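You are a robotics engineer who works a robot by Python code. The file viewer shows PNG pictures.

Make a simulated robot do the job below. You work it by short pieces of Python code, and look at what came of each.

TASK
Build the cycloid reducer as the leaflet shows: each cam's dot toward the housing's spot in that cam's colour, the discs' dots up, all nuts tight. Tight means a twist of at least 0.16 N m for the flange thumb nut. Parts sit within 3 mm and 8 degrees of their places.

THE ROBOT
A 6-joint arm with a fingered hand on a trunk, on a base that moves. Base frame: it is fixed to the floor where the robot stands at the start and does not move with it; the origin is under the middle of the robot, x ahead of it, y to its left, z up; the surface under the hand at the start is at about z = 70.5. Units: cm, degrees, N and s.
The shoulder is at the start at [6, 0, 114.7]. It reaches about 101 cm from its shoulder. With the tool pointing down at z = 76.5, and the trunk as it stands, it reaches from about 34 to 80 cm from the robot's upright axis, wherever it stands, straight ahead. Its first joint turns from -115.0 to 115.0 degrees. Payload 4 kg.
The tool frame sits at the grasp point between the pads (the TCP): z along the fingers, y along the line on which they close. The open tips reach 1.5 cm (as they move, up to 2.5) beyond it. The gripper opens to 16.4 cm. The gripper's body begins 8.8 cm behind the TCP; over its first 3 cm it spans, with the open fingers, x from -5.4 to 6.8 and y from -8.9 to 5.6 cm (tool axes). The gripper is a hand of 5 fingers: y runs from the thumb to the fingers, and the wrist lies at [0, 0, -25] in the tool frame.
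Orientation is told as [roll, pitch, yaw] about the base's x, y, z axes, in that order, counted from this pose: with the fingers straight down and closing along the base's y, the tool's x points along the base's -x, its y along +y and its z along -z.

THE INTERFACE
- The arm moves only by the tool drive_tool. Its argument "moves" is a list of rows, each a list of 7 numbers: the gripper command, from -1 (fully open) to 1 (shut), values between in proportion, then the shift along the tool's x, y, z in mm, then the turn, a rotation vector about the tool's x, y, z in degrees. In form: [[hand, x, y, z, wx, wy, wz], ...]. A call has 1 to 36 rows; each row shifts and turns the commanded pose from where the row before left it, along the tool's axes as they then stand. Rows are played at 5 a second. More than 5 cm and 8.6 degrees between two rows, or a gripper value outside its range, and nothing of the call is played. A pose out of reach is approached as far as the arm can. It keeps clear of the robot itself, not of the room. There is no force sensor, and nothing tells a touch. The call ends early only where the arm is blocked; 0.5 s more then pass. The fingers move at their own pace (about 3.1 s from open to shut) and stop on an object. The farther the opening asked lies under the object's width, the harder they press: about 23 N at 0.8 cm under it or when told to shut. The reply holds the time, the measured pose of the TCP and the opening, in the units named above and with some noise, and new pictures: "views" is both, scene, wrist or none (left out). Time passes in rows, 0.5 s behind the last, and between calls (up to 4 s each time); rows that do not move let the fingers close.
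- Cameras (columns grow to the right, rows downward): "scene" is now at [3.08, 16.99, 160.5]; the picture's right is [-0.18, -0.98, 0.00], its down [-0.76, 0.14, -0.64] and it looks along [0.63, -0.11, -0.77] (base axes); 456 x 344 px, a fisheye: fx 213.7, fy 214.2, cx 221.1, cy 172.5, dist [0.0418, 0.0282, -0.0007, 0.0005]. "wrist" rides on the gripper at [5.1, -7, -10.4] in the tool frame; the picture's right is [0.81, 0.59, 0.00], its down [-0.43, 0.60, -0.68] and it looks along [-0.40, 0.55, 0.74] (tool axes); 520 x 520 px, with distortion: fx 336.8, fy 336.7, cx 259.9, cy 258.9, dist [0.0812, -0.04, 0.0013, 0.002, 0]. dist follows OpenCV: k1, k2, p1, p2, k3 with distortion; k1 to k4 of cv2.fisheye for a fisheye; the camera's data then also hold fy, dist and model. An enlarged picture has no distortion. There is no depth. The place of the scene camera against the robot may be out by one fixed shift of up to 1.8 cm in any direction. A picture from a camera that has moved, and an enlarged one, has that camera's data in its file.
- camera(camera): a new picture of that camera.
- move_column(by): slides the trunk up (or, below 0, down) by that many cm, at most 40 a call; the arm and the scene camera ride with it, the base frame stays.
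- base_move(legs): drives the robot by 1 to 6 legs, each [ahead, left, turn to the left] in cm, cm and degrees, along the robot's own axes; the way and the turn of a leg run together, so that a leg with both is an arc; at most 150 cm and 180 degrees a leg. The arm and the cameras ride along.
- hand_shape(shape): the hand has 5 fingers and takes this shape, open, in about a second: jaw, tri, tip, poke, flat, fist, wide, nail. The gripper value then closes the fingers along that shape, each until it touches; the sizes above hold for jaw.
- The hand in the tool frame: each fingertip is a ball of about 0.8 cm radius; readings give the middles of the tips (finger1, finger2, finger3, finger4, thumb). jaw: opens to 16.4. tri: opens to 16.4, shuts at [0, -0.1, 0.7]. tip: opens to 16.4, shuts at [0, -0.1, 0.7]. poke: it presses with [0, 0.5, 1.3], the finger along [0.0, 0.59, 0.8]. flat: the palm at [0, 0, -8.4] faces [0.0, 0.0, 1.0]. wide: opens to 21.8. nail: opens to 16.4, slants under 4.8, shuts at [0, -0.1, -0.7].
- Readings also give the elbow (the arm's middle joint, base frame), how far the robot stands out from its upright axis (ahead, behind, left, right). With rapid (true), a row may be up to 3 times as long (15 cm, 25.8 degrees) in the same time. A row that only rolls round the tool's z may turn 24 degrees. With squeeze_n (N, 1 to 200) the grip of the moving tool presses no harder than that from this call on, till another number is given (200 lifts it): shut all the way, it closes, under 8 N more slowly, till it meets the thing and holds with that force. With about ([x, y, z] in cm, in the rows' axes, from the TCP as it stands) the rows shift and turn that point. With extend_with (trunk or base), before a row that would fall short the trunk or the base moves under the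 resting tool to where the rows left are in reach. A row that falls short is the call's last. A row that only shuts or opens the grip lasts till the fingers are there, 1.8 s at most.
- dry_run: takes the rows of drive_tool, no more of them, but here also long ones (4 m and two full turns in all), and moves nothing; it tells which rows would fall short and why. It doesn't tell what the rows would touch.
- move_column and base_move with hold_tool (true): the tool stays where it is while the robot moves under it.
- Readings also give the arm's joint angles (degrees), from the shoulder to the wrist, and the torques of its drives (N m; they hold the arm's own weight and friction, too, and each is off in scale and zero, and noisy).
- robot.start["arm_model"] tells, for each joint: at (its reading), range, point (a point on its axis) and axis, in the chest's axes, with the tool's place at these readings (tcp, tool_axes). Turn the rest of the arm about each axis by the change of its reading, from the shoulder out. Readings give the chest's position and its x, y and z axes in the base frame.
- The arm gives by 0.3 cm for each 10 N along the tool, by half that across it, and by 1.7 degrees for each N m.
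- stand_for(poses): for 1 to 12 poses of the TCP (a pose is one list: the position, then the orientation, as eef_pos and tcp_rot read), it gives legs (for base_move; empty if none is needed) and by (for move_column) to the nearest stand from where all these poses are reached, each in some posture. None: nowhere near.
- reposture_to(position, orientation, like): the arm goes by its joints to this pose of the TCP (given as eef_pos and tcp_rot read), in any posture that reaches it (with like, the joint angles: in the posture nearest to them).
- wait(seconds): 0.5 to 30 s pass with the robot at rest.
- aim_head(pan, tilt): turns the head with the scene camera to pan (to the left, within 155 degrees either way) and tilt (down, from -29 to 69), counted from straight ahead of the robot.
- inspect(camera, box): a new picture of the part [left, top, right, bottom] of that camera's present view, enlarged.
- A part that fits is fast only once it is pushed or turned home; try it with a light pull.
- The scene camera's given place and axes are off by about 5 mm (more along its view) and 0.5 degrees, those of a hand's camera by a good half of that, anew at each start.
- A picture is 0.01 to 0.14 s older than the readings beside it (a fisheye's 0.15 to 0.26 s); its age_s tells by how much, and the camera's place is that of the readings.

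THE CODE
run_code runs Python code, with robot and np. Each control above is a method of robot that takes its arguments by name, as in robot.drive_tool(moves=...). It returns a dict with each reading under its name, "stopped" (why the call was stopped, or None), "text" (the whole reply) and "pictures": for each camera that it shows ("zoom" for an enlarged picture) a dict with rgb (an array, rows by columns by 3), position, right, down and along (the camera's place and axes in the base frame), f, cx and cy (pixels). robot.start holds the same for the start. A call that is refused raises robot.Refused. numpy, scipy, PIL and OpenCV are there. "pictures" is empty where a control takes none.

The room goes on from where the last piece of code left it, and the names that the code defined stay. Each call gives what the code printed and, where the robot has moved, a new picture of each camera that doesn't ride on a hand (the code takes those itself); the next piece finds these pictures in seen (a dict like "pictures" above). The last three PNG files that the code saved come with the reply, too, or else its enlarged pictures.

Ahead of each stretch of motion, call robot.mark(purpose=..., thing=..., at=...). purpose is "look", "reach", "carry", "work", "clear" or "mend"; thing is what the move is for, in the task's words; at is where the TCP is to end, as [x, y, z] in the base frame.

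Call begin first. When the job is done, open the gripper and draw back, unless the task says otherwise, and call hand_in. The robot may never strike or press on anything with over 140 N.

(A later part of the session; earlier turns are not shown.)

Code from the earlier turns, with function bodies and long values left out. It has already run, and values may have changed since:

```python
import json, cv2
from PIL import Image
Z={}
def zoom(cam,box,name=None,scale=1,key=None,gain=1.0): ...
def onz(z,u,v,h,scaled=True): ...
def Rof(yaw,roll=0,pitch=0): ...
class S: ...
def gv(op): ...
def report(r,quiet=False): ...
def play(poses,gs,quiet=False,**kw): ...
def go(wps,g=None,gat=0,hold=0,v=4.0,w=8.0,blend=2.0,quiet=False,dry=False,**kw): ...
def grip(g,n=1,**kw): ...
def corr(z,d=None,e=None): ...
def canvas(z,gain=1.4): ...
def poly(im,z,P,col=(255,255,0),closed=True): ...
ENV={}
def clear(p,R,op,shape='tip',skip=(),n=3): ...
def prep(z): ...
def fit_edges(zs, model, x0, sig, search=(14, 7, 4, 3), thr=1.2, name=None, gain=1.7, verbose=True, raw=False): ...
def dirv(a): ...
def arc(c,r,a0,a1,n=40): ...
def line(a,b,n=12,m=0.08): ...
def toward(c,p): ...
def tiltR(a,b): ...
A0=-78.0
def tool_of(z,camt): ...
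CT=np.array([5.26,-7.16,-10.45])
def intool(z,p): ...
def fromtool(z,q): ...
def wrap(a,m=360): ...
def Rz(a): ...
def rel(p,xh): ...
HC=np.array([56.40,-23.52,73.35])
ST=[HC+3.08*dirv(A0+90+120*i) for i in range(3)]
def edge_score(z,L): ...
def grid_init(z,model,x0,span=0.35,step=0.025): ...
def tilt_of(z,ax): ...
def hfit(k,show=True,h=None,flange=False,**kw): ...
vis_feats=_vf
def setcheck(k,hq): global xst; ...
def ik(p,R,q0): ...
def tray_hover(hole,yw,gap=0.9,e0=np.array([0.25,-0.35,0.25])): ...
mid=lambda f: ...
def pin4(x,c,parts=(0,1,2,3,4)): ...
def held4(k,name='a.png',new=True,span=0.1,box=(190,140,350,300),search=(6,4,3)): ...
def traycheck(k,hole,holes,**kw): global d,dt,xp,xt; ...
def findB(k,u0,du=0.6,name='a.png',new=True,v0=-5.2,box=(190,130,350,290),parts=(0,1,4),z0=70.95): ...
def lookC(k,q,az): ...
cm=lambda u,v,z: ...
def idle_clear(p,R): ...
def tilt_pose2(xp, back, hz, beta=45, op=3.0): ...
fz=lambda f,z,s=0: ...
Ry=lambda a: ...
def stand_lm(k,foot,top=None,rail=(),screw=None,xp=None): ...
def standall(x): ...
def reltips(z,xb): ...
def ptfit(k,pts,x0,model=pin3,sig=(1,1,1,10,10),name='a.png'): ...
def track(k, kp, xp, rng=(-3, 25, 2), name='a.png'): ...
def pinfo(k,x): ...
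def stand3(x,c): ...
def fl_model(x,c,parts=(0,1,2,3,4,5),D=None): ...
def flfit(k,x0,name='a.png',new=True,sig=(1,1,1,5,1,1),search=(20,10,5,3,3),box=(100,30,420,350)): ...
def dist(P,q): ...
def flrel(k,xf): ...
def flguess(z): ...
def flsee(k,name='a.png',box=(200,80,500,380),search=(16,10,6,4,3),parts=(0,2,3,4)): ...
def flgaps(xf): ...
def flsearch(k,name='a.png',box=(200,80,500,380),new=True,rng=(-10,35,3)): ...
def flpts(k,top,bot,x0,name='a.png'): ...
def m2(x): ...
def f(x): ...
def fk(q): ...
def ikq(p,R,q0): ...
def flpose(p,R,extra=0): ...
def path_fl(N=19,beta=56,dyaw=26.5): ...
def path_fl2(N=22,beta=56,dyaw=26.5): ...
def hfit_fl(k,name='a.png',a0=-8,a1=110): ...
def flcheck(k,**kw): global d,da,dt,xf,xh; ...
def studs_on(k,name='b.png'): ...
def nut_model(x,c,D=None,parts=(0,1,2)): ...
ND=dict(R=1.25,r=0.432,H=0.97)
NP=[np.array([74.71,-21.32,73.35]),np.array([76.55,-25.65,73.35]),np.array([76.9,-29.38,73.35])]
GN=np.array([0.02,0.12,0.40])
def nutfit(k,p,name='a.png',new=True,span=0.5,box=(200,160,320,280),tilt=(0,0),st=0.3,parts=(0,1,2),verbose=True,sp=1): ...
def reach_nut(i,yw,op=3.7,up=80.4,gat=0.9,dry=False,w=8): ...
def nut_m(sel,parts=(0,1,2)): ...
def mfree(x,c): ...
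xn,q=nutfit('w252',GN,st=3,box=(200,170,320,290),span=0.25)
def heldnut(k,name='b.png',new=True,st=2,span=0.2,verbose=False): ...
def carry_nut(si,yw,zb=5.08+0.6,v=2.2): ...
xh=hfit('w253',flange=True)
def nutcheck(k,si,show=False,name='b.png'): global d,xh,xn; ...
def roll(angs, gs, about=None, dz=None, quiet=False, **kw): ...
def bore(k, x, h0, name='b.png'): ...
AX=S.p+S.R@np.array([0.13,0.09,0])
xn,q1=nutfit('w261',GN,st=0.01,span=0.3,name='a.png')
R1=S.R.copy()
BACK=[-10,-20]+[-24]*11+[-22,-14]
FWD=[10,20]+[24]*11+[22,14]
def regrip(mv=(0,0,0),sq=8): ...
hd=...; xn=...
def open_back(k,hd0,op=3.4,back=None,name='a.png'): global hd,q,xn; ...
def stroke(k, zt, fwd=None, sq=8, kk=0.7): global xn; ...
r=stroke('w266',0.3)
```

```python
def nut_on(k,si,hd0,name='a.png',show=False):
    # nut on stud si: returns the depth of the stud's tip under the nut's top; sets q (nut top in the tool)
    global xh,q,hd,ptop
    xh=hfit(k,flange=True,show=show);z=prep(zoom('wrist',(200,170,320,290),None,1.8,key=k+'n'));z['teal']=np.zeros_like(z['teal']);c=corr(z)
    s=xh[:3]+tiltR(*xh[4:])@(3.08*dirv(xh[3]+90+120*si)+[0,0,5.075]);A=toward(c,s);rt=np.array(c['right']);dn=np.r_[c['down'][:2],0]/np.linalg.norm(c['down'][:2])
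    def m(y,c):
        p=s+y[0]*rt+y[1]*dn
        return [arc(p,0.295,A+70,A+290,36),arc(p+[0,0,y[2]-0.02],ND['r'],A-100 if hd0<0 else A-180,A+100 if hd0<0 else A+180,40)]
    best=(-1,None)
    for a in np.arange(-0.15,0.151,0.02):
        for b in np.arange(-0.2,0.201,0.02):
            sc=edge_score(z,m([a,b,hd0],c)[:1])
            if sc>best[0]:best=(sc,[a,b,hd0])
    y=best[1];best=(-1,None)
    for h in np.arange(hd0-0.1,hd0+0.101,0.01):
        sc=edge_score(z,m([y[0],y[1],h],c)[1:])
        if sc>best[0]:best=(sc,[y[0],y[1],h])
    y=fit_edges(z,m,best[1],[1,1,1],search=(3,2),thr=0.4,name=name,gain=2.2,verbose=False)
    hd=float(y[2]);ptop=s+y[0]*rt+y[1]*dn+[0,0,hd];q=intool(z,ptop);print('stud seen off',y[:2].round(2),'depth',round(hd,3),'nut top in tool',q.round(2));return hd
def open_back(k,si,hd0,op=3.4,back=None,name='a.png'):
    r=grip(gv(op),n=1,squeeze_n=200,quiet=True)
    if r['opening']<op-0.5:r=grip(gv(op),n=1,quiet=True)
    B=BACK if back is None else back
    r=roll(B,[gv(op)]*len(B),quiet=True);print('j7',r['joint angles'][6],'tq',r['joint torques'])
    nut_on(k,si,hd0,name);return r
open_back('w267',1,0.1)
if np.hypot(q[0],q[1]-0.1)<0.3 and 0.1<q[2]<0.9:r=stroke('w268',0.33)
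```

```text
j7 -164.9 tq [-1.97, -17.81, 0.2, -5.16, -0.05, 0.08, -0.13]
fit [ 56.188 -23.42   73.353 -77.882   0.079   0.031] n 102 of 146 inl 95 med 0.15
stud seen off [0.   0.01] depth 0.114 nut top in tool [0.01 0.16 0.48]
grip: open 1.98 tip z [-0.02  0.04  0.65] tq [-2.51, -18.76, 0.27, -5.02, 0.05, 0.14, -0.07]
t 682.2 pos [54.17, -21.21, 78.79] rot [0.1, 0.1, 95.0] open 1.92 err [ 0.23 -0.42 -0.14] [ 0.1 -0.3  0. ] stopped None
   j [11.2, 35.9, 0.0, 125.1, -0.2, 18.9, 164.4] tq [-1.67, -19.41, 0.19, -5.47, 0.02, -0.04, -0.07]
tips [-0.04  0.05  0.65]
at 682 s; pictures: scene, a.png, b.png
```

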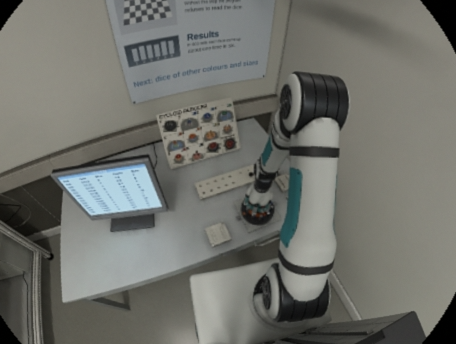

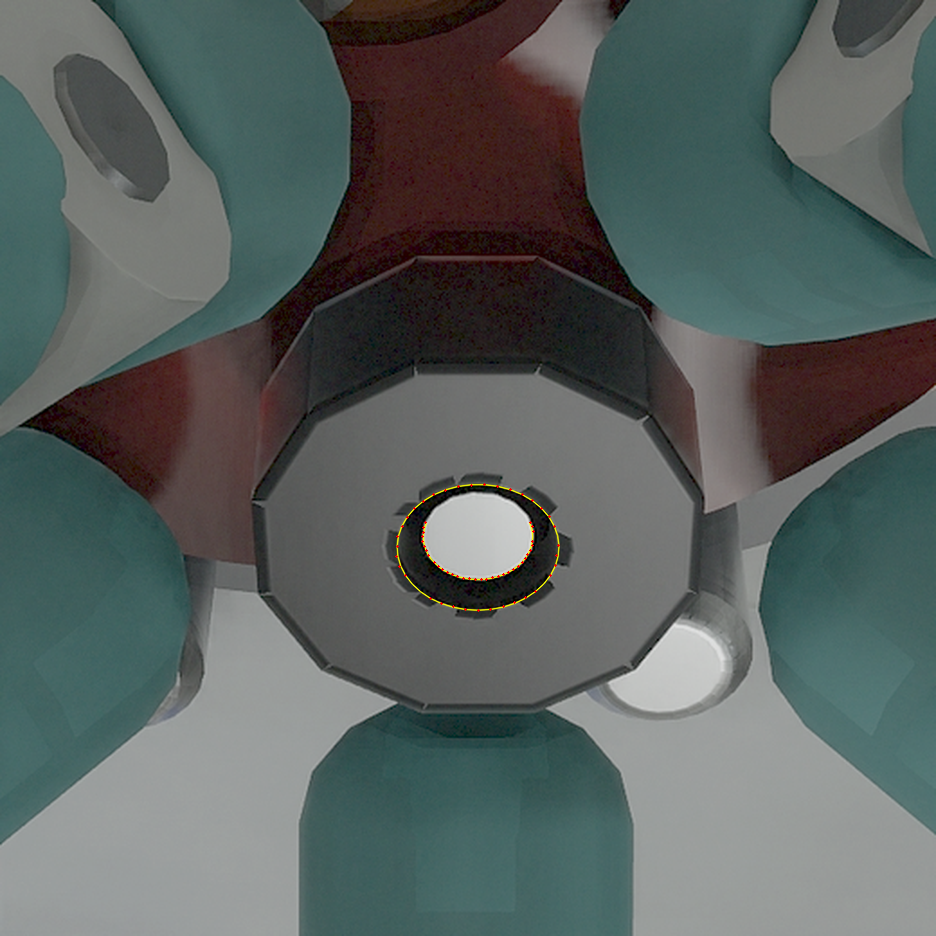

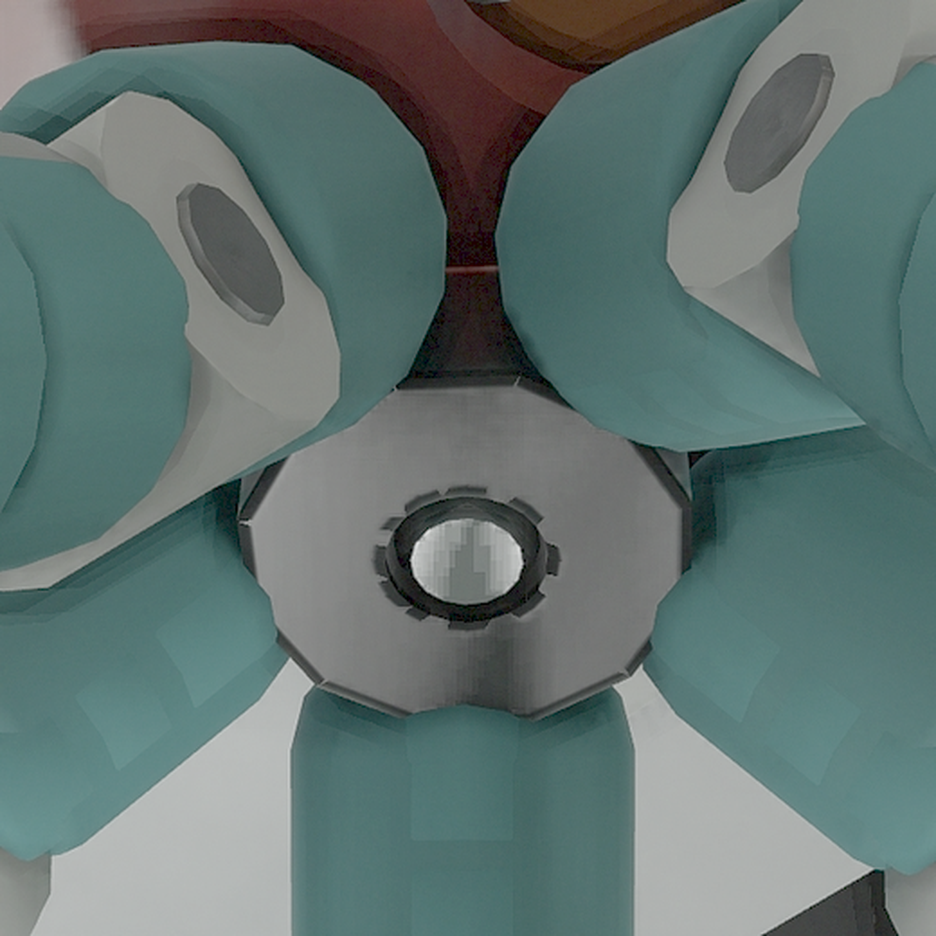

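```python
open_back('w269',1,0.0)
def tq7(n=0):
    return S.last['joint torques'][6]
def part(k,F,name='b.png'):
    r=roll(F,[1]*len(F),quiet=True);print('j7',r['joint angles'][6],'tq',r['joint torques'],'rot err',S.log[-1][4].round(1),'open',r['opening'])
    T=np.array(r['fingertips']);an=np.degrees(np.arctan2(T[:,1],T[:,0]));print('   finger twist',wrap(an-np.array([-18,54,126,198,270])).mean().round(1),'tip z',T[:,2].mean().round(2))
    zoom('wrist',(200,170,320,290),name,1.8,key=k,gain=2.2);return r
if np.hypot(q[0],q[1]-0.1)<0.3 and 0.1<q[2]<0.9:
    mv=S.R@(q-[0.02,0.1,0.38]);mv[:2]*=0.7
    r=regrip(mv if np.linalg.norm(mv)>0.07 else (0,0,0),8)
    if r['opening']<2.15:
        for i in range(3):
            r=part('w270_%d'%i,[12,22,24,24,18,10])
            if abs(r['joint torques'][6]+0.09)>0.13:break
```

```text
j7 -165.7 tq [-1.5, -17.69, 0.14, -5.24, -0.06, 0.05, -0.04]
fit [ 56.288 -23.531  73.456 -77.912   0.022   0.079] n 98 of 146 inl 89 med 0.21
stud seen off [0.   0.01] depth 0.001 nut top in tool [-0.03  0.15  0.65]
grip: open 1.64 tip z [-0.03  0.05  0.72] tq [-1.41, -16.75, 0.18, -4.51, 0.06, -0.02, -0.11]
j7 -55.7 tq [-2.28, -17.58, 0.24, -4.72, 0.05, 0.51, -0.07] rot err [ 0.2 -0.1 -0. ] open 1.89
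   finger twist -0.1 tip z 0.66
j7 54.1 tq [-2.42, -17.58, 0.26, -4.02, 0.49, 0.33, 0.27] rot err [ 0.1 -0.2  0.4] open 1.82
   finger twist -4.9 tip z 0.66
at 692 s; pictures: scene, a.png, b.png
```

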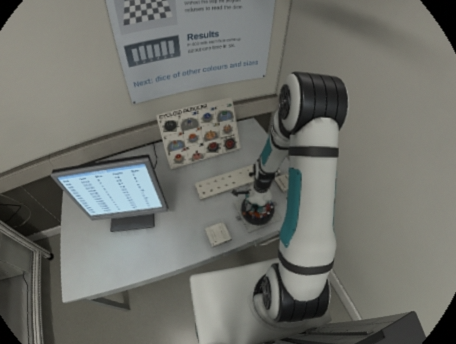

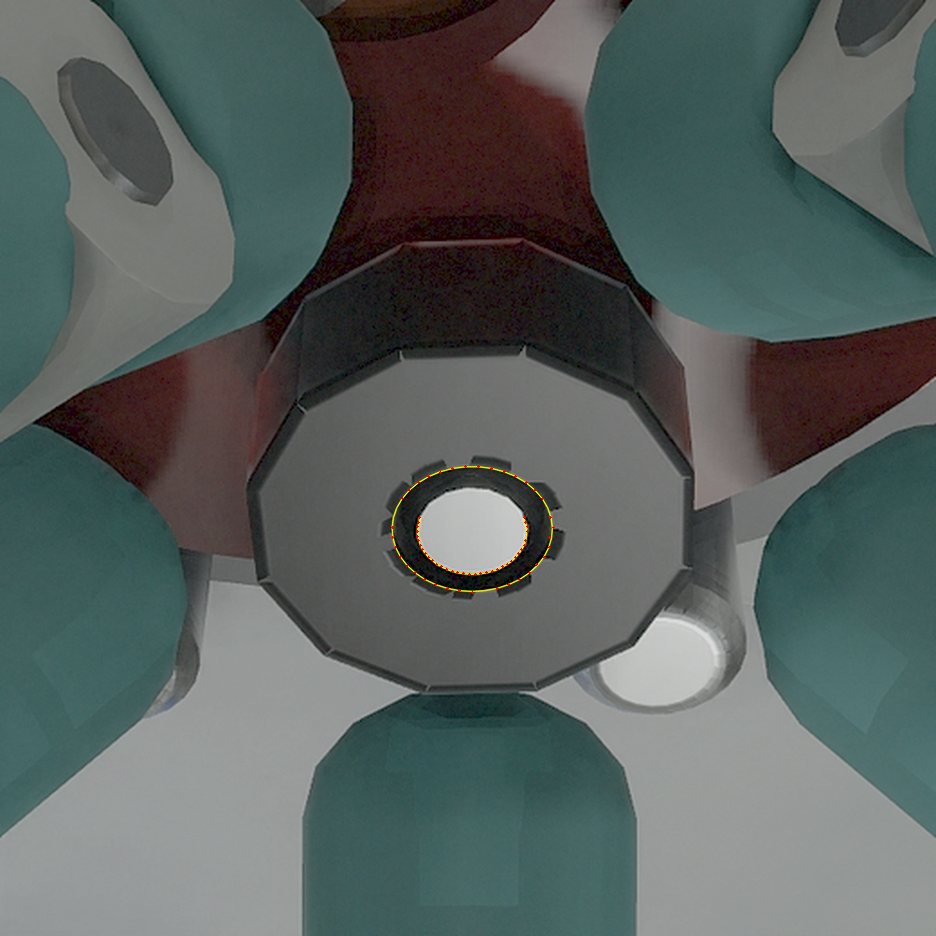

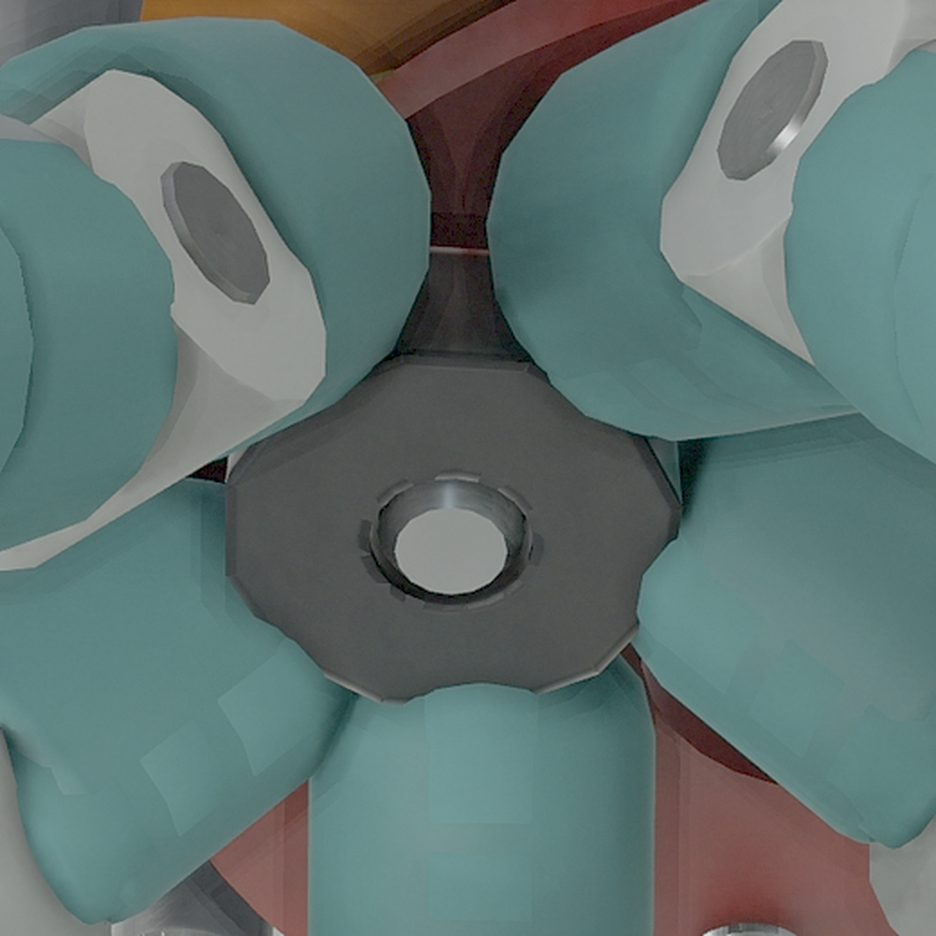

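```python
ts=[]
for i in range(3):
    r=robot.wait(seconds=0.5);ts.append(r['joint torques'][6])
report(r);print(ts)
fr=[l[6][6] for l in S.log[-60:-4]];print('free j7 torque',np.mean(fr).round(3),np.std(fr).round(3))
ims=[cv2.resize(canvas(corr(Z[k]),2.2)[250:800,200:750],(550,550)) for k in('w270_0','w270_1')]
Image.fromarray(np.concatenate(ims,1)).save('a.png')
nut_on('w271',1,-0.07,'b.png')
```

```text
t 693.5 pos [54.14, -21.11, 78.78] rot [0.0, -0.2, -154.4] open 1.77 err [ 0.22 -0.37  0.12] [ 0.1 -0.2  0.6] stopped None
   j [11.1, 36.0, 0.0, 125.1, -0.1, 19.0, 53.9] tq [-1.92, -17.05, 0.22, -4.99, 0.56, 0.07, 0.21]
[0.2, 0.18, 0.21]
free j7 torque -0.077 0.048
fit [ 56.463 -23.599  73.347 -77.936  -0.034  -0.072] n 150 of 186 inl 149 med 0.11
stud seen off [-0.    0.01] depth -0.056 nut top in tool [-0.04  0.13  0.45]
at 693 s; pictures: scene, a.png, b.png
```

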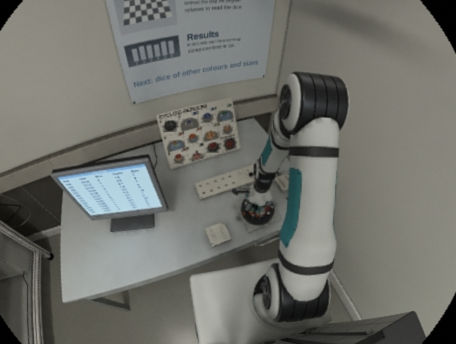

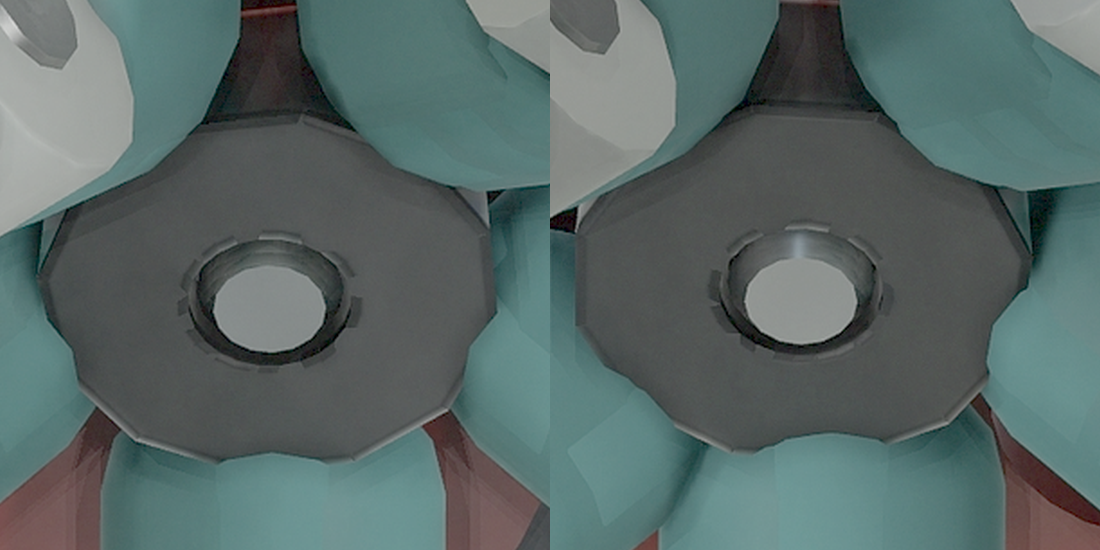

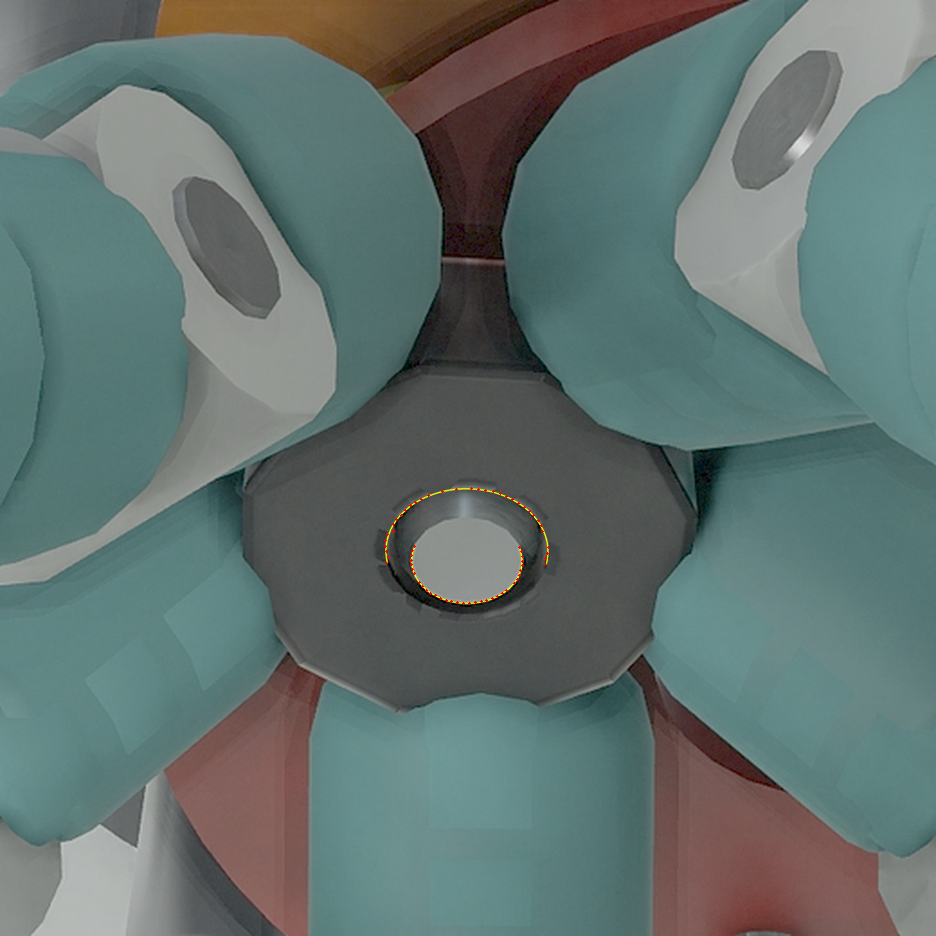

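```python
NH=1.41
ENV.pop('N0');ENV['M1']=('cyl',np.r_[ST[1][:2],73.35],1.25,73.35+5.02)
c=corr(Z['s236'])
for q_ in((88,69),(143,146),(136,55),(190,131)):print('rail',onz(c,*q_,72.6).round(1),end=' ')
print()
for yw in(-72,-66.6,-62):print(yw,clear(NP[2]+[0,0,0.4],Rof(yw),3.3,'jaw',skip=('N2','tray')))
robot.mark(purpose='clear',thing='flange thumb nut',at=[round(float(v),1) for v in np.r_[S.p[:2],80.4]])
r=grip(gv(3.3),n=1,squeeze_n=200)
if r['opening']>2.9:
    r=reach_nut(2,-66.6,op=3.3,up=80.6);print(r['fingertips'])
    xn,q=nutfit('w272',NP[2]+[0,0,-0.1],box=(190,130,330,270),st=0.01)
```

```text
rail [ 82.5 -34.3  72.6] rail [ 77.  -35.4  72.6] rail [ 83.  -37.   72.6] rail [ 77.6 -38.1  72.6] 
-72 [(-0.23, 'N1', 'f1'), (0.47, 'peg2', 'f3'), (1.17, 'peg1', 'f2')]
-66.6 [(0.01, 'N1', 'f2'), (0.3, 'peg2', 'f3'), (1.2, 'peg1', 'f2')]
-62 [(-0.2, 'N1', 'f2'), (0.19, 'peg2', 'f3'), (1.28, 'peg1', 'f2')]
t 694.7 pos [54.28, -21.15, 78.7] rot [-0.1, -0.3, -154.8] open 3.28 err [ 0.36 -0.41  0.04] [ 0.2 -0.1  0.2] stopped None
   j [11.2, 36.1, 0.0, 125.2, 0.1, 18.9, 54.2] tq [-1.32, -17.43, 0.02, -5.04, 0.06, -0.05, -0.12]
t 698.3 pos [76.99, -29.56, 75.37] rot [0.2, -0.2, -66.3] open 3.35 err [ 0.54 -0.46 -0.13] [-0.1 -0.3  0.3] stopped None
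   j [14.8, 63.5, 0.0, 72.2, 0.1, 43.8, -38.0] tq [-1.3, -27.02, 0.27, -8.46, 0.01, -0.05, -0.03]
[[2.28, -0.84, 0.68], [1.49, 2.01, 0.71], [-1.42, 1.99, 0.73], [-2.5, -0.81, 0.73], [-0.02, -2.57, 0.58]]
fit [ 76.808 -29.257  73.311  13.012   0.      0.   ] n 75 of 102 inl 75 med 0.23
nut in tool [ 0.347 -0.058  2.267] angle in hand -10.5
at 698 s; pictures: scene, a.png
```

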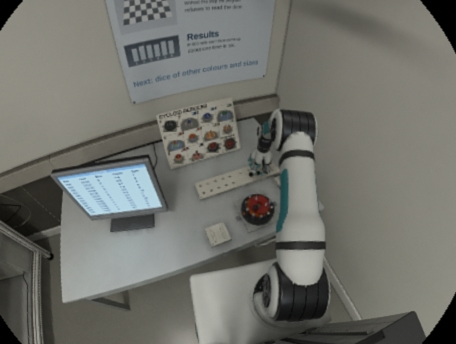

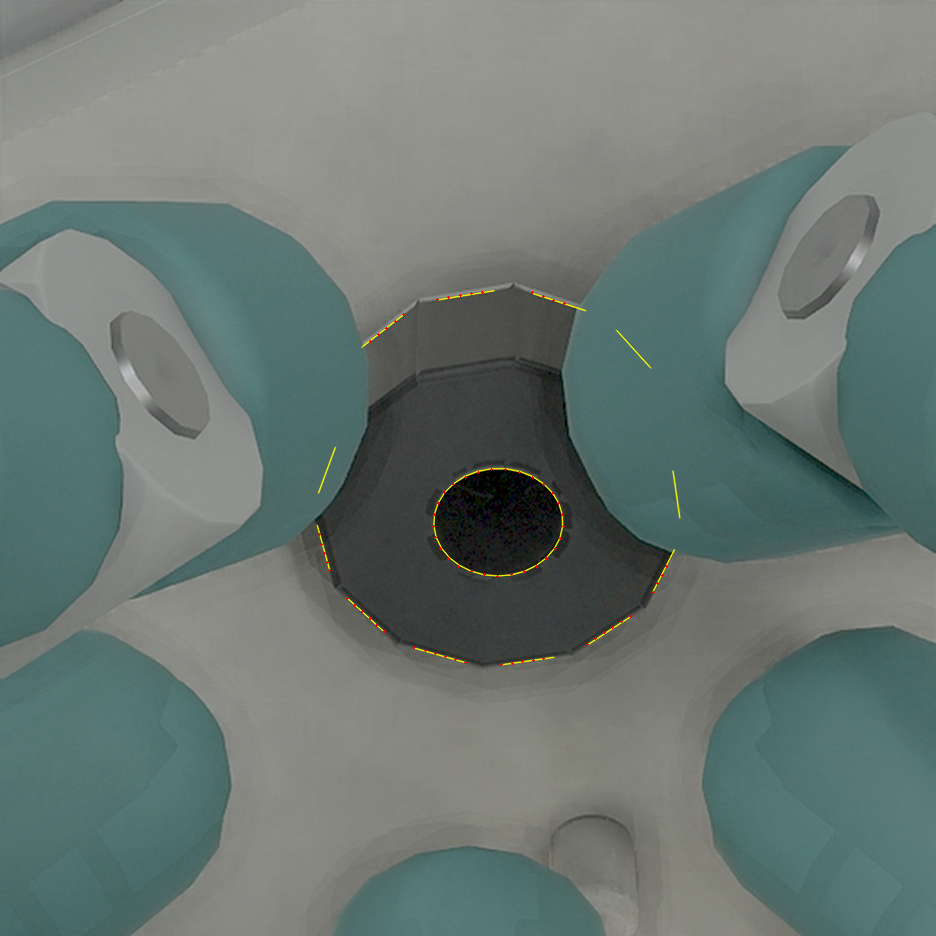

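```python
GN=np.array([0.02,0.12,0.45])
mv=S.R@(q-GN);print(mv);mv[1]-=0.06
P0_=S.p.copy()
r=go([(P0_+[mv[0]*0.75,mv[1]*0.75,-0.35],None,0.5),(P0_+[mv[0]*0.75,mv[1]*0.75,mv[2]-0.1],None,0.6)],blend=0.1,hold=0)
xn,q=nutfit('w273',GN,st=0.01,box=(190,160,330,300));print(r['fingertips'])
```

```text
[-0.294  0.229 -1.817]
t 699.6 pos [76.47, -29.36, 73.72] rot [0.2, -0.2, -66.3] open 3.35 err [ 0.24 -0.39  0.14] [-0.1 -0.3  0.3] stopped None
   j [14.7, 64.9, 0.0, 72.5, 0.1, 42.0, -37.9] tq [-1.5, -26.2, 0.11, -8.68, 0.0, 0.17, -0.07]
fit [ 76.954 -29.3    73.251  13.049   0.      0.   ] n 87 of 102 inl 79 med 0.37
nut in tool [-0.052  0.335  0.471] angle in hand -10.4
[[2.28, -0.84, 0.68], [1.49, 2.01, 0.71], [-1.42, 1.99, 0.73], [-2.5, -0.81, 0.73], [-0.02, -2.57, 0.58]]
at 700 s; pictures: scene, a.png
```

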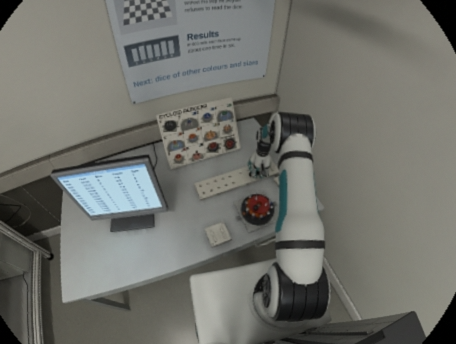

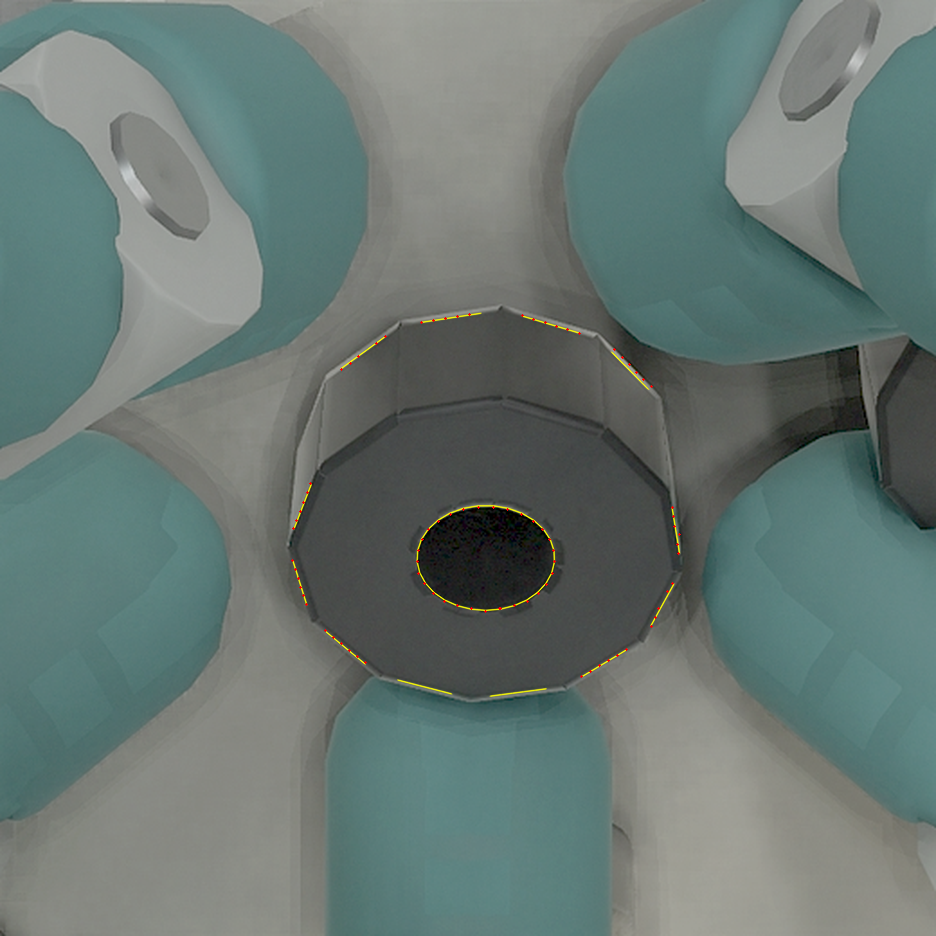

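```python
r=grip(1.0,n=2,squeeze_n=8);print(r['fingertips'])
def nutpos(k,q0,name='b.png',new=True,span=0.25):
    # held nut: bore and far outline, with the polygon's angle searched jointly
    z=prep(zoom('wrist',(200,170,320,290),None,1.8,key=k) if new else Z[k]);z['teal']=np.zeros_like(z['teal']);c=corr(z);t0=tilt_of(z,np.array([0,0,1.]))
    x=grid_init(z,lambda x,c:[arc(x[:3],ND['r'],0,360,40)],np.r_[fromtool(z,q0),0,t0],span,0.02);A=toward(c,x[:3]);res=[]
    def mk(an):
        far=[i for i in range(12) if abs(wrap(an+30*i+15-A))>62];near=[i for i in range(12) if abs(wrap(an+30*i+15-A))<9]
        def m(x,c):
            T=tiltR(x[4],x[5]);V=[ND['R']*dirv(x[3]+30*i)-[0,0,0.04] for i in range(13)];top=[line(V[i]*0.9+V[i+1]*0.1,V[i]*0.1+V[i+1]*0.9,8) for i in range(12)]
            return [P@T.T+x[:3] for P in [top[i] for i in far]+[arc([0,0,-0.02],ND['r'],0,360,40)]+[top[i]-[0,0,ND['H']] for i in near]]
        return m
    v=(x[:3]-c['position']);v/=np.linalg.norm(v)
    for an in np.arange(0,30,1.5):
        for dd in np.arange(-0.4,0.41,0.1):
            y=x.copy();y[3]=an;y[:3]+=dd*v;L=mk(an)(y,c);res.append((edge_score(z,L)/len(np.concatenate(L)),y))
    x=max(res,key=lambda t:t[0])[1];x=fit_edges(z,mk(x[3]),x,[.1,.1,.1,3,.3,.3],search=(4,3,2),thr=0.6,name=name,gain=2.2,verbose=False)
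    S.held=intool(z,x[:3]);print('nut in tool',S.held.round(3),'pads',(np.mean(S.last['fingertips'],0)+[0.02,0.12,0.14]).round(2));return x
S.ax=np.array([0,0,1.]);xn=nutpos('w274',[0,0.2,0.42])
if 1.55<r['opening']<2.15 and 0.2<S.held[2]<0.6:
    r=carry_nut(2,30);print(r['fingertips'])
    xn=nutpos('w275n',S.held);xh=hfit('w275',flange=True)
    d=rel(xn[:3]-[0,0,NH],xh)-3.08*dirv(xh[3]+90+240);print(d)
```

```text
t 700.9 pos [76.48, -29.37, 73.71] rot [0.5, -0.4, -66.3] open 1.96 err [ 0.25 -0.4   0.13] [-0.2 -0.6  0.3] stopped None
   j [14.7, 64.9, 0.0, 72.5, 0.1, 42.0, -37.9] tq [-1.17, -26.97, 0.16, -8.31, 0.01, -0.03, -0.08]
[[1.71, -0.41, 0.65], [0.97, 1.41, 0.69], [-1.01, 1.39, 0.74], [-1.72, -0.55, 0.58], [-0.05, -1.79, 0.62]]
nut in tool [-0.046  0.06   0.401] pads [-0.    0.13  0.8 ]
t 704.4 pos [55.58, -26.71, 80.8] rot [-0.1, -0.4, 30.2] open 1.9 err [ 0.49 -0.44  0.12] [ 0.1 -0.4  0.2] stopped None
   j [18.3, 34.8, 0.0, 121.7, 0.8, 23.1, -138.6] tq [-1.11, -18.53, 0.28, -5.96, -0.07, 0.0, -0.05]
[[1.58, -0.52, 0.58], [0.98, 1.31, 0.64], [-0.97, 1.36, 0.58], [-1.72, -0.55, 0.58], [-0.04, -1.7, 0.55]]
nut in tool [-0.107  0.148  0.896] pads [-0.01  0.1   0.73]
fit [ 56.216 -23.769  74.03  -78.281   0.016 -18.633] n 111 of 154 inl 72 med 0.59
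[1.857 0.204 4.449]
at 704 s; pictures: scene, b.png, a.png
```

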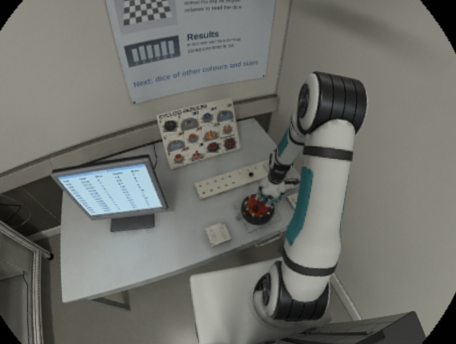

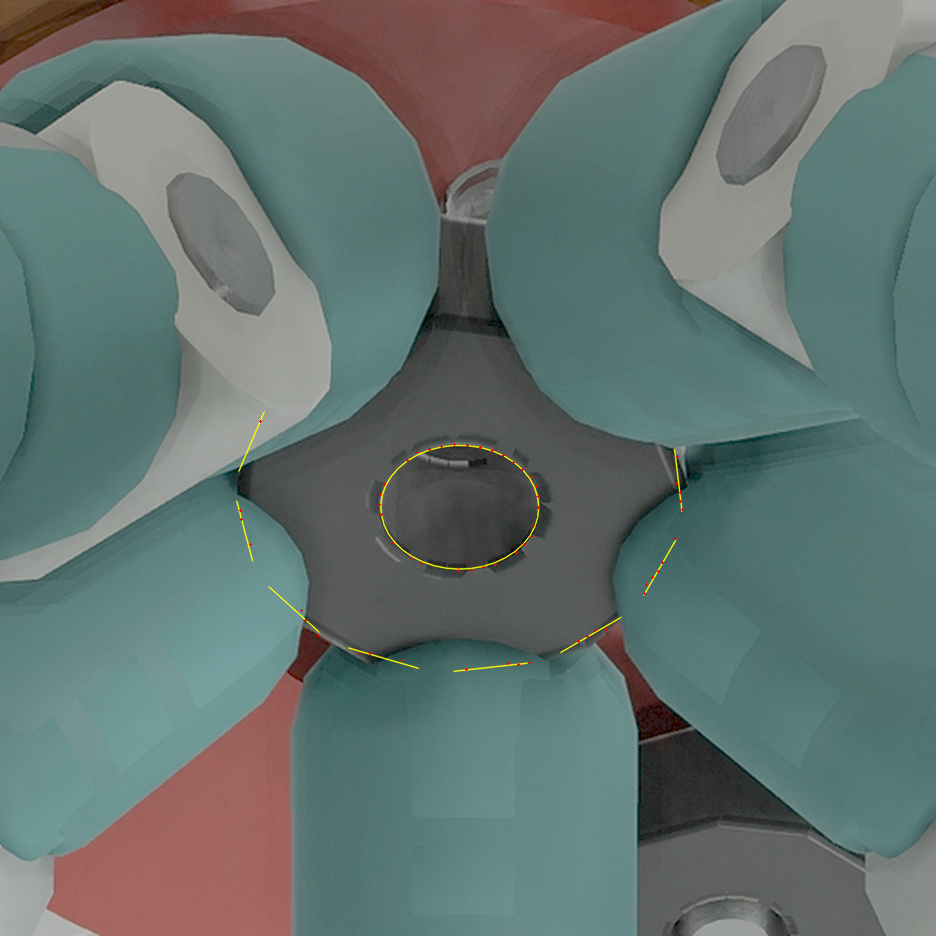

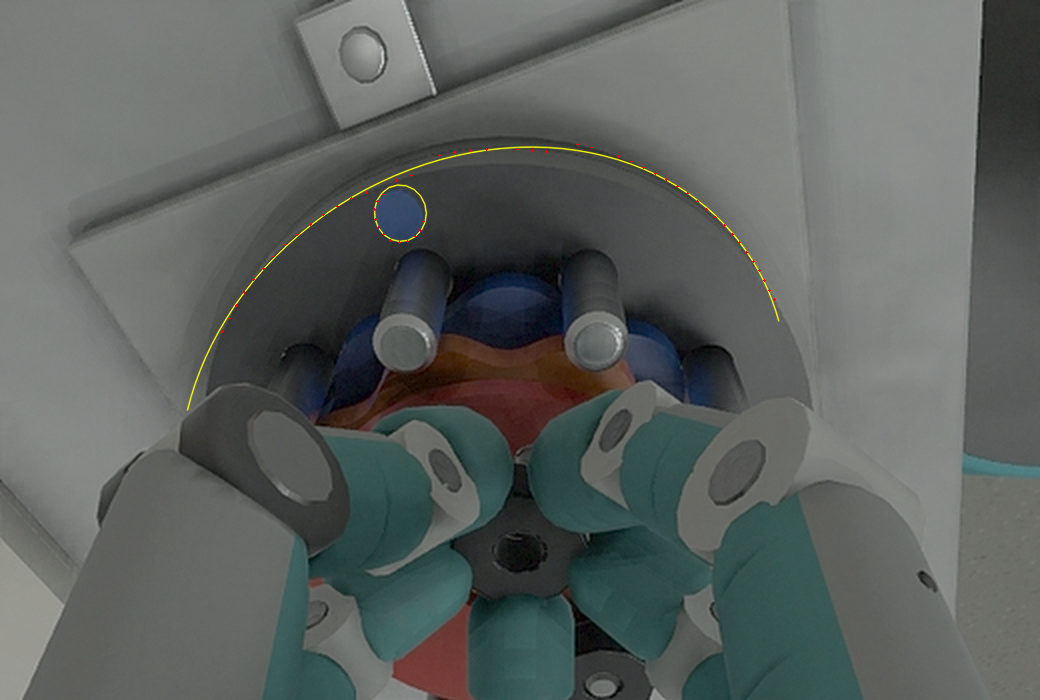

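```python
def hfit2(k,show=True,x0=None):
    z1=zoom('wrist',[40,0,480,440],None,2,key=k+'_h');z2=zoom('wrist',[130,0,390,260],None,1.8,key=k+'_t')
    wv=dict(robot.camera(camera='wrist')['pictures']['wrist']);wv['cam']='wrist';F=vis_feats(corr(z1),corr(wv),None,True)
    def m(x,c):
        T=tiltR(x[4],x[5])@Rz(x[3]-A0);return [P@T.T+x[:3] for P in F]
    x=np.r_[HC,A0,0,0] if x0 is None else x0
    x=grid_init(z2,lambda x,c:m(x,c),x,0.3,0.05)
    x=fit_edges([z1,z2],m,x,[.2,.2,.1,.1,.02,.02],search=(6,4,3,3),name='a.png' if show else None,thr=0.7)
    if show:
        im=Image.open('a.png');im.crop((0,0,1040,700)).save('a.png')
    return x
xh=hfit2('w276')
z=prep(zoom('wrist',(200,170,320,290),None,1.8,key='w276n'));z['teal']=np.zeros_like(z['teal']);c=corr(z)
x=grid_init(z,lambda x,c:[arc(x[:3],ND['r'],0,360,40)],fromtool(z,S.held),0.2,0.02);x=fit_edges(z,lambda x,c:[arc(x[:3]-[0,0,0.02],ND['r'],0,360,40)],x,[.05,.05,.05],search=(3,2),thr=0.5,verbose=False)
pt,Rt=tool_of(z,CT);v=x-c['position'];v/=np.linalg.norm(v)
# depth from the nut being centred between the pads
pad=np.mean(S.last['fingertips'],0)+[0.02,0.12,0.14];qq=intool(z,x);vt=Rt.T@v;t=(pad[:2]-qq[:2])@vt[:2]/(vt[:2]@vt[:2]);x=x+t*v;print('nut in tool',intool(z,x))
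d=rel(x-[0,0,NH],xh)-3.08*dirv(xh[3]+90+240);print(d)
im=canvas(c,2.2);sb=xh[:3]+3.08*dirv(xh[3]+330)
poly(im,c,arc(sb+[0,0,3.6],0.459,0,360,30),(0,255,0),False);poly(im,c,arc(x,ND['r'],0,360,30),(255,255,0),False);poly(im,c,arc(x-[0,0,0.04],1.23,0,360,50),(255,255,0),False);Image.fromarray(im).save('b.png')
```

```text
fit [ 56.327 -23.406  73.394 -77.945   0.     -0.   ] n 140 of 154 inl 137 med 0.12
nut in tool [-0.051  0.073  0.772]
[ 0.249 -0.249  5.26 ]
at 704 s; pictures: a.png, b.png
```

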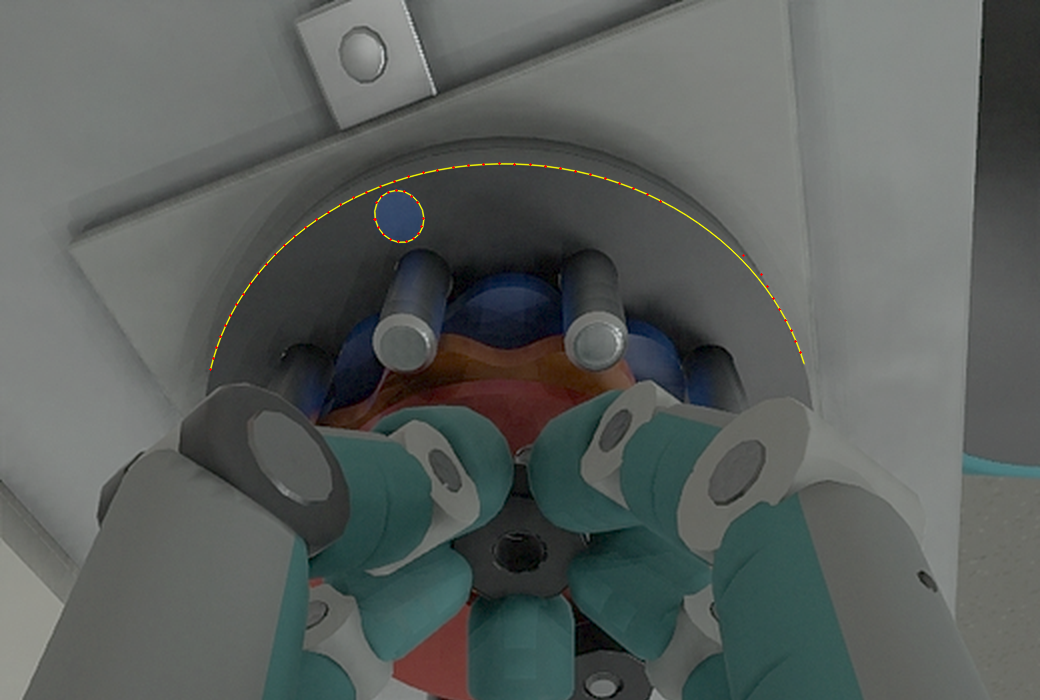

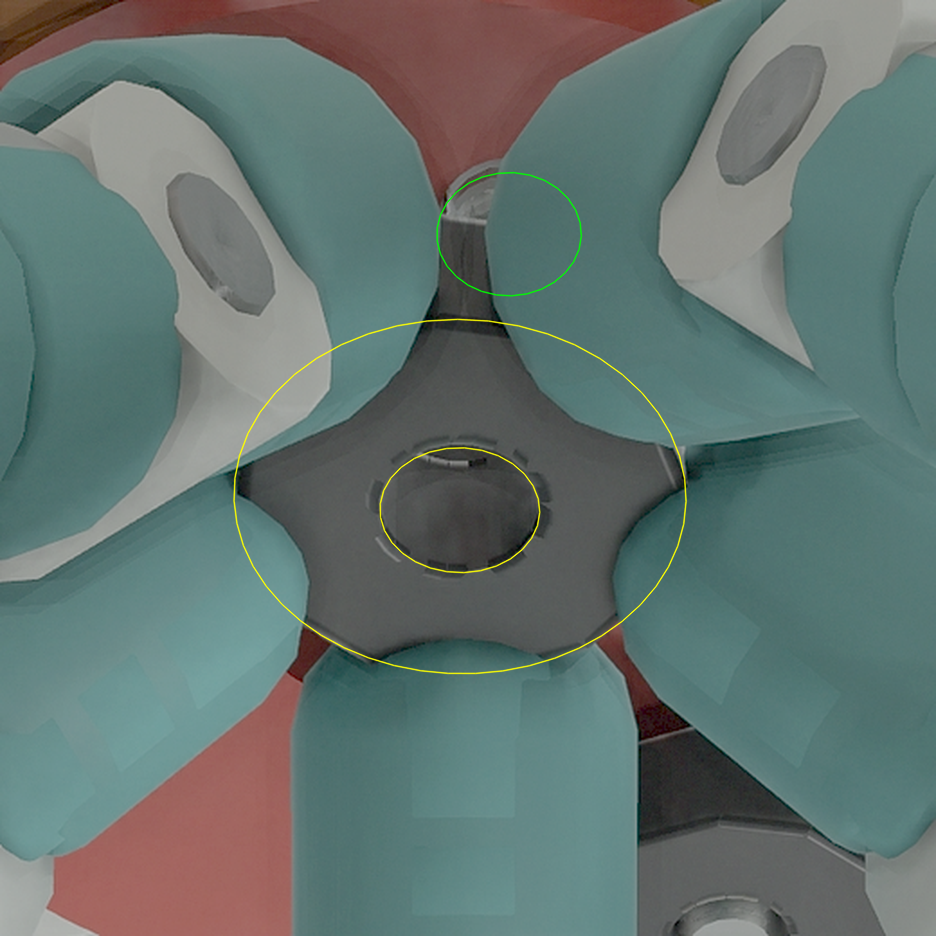

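```python
def nutcheck2(k,si,name='b.png',show=False):
    global xh,d,xn
    xh=hfit2(k,show=show)
    z=prep(zoom('wrist',(200,170,320,290),None,1.8,key=k+'n'));z['teal']=np.zeros_like(z['teal']);c=corr(z)
    x=grid_init(z,lambda x,c:[arc(x[:3],ND['r'],0,360,40)],fromtool(z,S.held),0.24,0.02);x=fit_edges(z,lambda x,c:[arc(x[:3]-[0,0,0.02],ND['r'],0,360,40)],x,[.05,.05,.05],search=(3,2),thr=0.5,verbose=False)
    pt,Rt=tool_of(z,CT);v=x-c['position'];v/=np.linalg.norm(v)
    pad=np.mean(S.last['fingertips'],0)+[0.02,0.12,0.14];qq=intool(z,x);vt=Rt.T@v;t=(pad[:2]-qq[:2])@vt[:2]/(vt[:2]@vt[:2]);x=x+t*v;S.held=intool(z,x);xn=x
    d=rel(x-[0,0,NH],xh)-3.08*dirv(xh[3]+90+120*si);print('nut in tool',S.held.round(2),'bottom off stud',d.round(3))
    if name:
        im=canvas(c,2.2);sb=xh[:3]+3.08*dirv(xh[3]+90+120*si)
        poly(im,c,arc(sb+[0,0,3.6],0.459,0,360,30),(0,255,0),False);poly(im,c,arc(x,ND['r'],0,360,30),(255,255,0),False);Image.fromarray(im).save(name)
    return d
S.held=np.array([-0.05,0.08,0.8])
r=go([(S.p+[-0.17,0.15,0.02],None,0.12)]);nutcheck2('w277',2);
```

```text
t 705.0 pos [55.48, -26.51, 80.78] rot [0.0, -0.3, 30.1] open 1.91 err [ 0.56 -0.39  0.08] [ 0.2 -0.3  0.1] stopped None
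   j [18.1, 34.6, 0.0, 122.1, 0.7, 23.0, -138.3] tq [-1.45, -18.05, 0.2, -5.86, -0.07, -0.05, -0.05]
fit [ 56.376 -23.467  73.172 -77.981   0.     -0.   ] n 138 of 154 inl 133 med 0.11
nut in tool [-0.05  0.08  0.75] bottom off stud [ 0.036 -0.083  5.263]
at 705 s; pictures: scene, b.png
```

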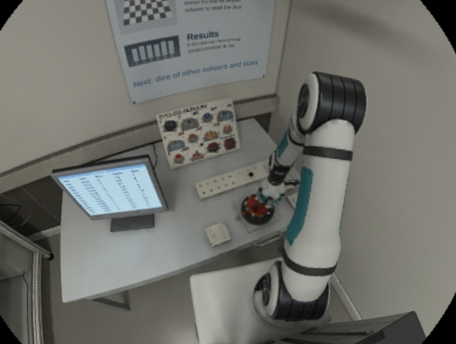

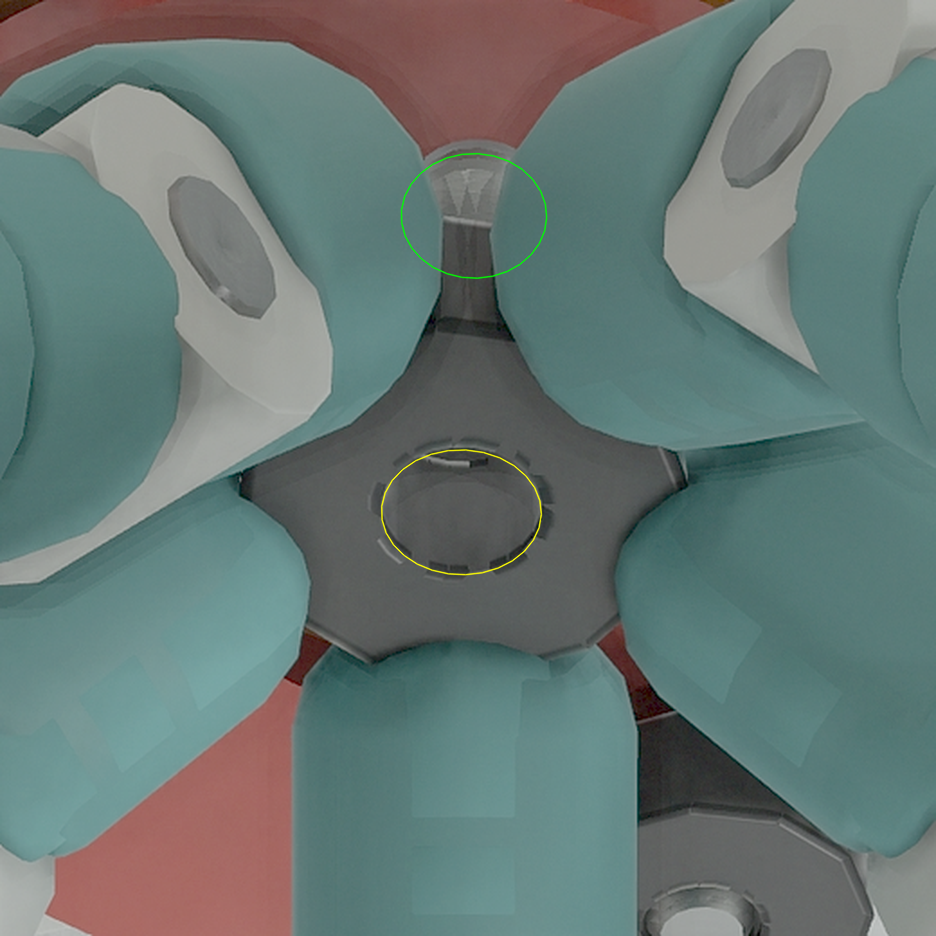

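```python
r=go([(S.p+[-0.02,0.03,-0.55],None,0.2)]);nutcheck2('w278',2,name='a.png')
if d[2]<4.85 and np.hypot(*d[:2])<0.15:
    r=go([(S.p+[-d[0]*0.5,-d[1]*0.5,4.11-d[2]-0.2],None,0.25)]);nutcheck2('w279',2)
```

```text
t 706.0 pos [55.26, -26.32, 80.2] rot [-0.1, -0.4, 30.0] open 1.91 err [ 0.36 -0.23  0.05] [ 0.1 -0.4 -0. ] stopped None
   j [18.1, 35.5, 0.0, 122.0, 0.8, 22.3, -138.4] tq [-1.1, -17.86, 0.15, -5.91, -0.07, -0.12, -0.03]
fit [ 56.29  -23.501  73.353 -77.941  -0.     -0.   ] n 137 of 152 inl 132 med 0.12
nut in tool [-0.05  0.08  0.8 ] bottom off stud [-0.055 -0.008  4.638]
t 706.8 pos [55.37, -26.38, 79.5] rot [0.0, -0.4, 30.1] open 1.93 err [ 0.44 -0.29  0.08] [ 0.2 -0.3  0.1] stopped None
   j [18.0, 36.4, 0.0, 121.8, 0.8, 21.5, -138.3] tq [0.09, -16.77, 0.09, -5.08, -0.12, 0.23, -0.11]
fit [ 56.246 -23.434  73.337 -77.993   0.      0.   ] n 131 of 152 inl 128 med 0.13
nut in tool [-0.07  0.08  0.8 ] bottom off stud [0.021 0.045 4.045]
at 707 s; pictures: scene, a.png, b.png
```

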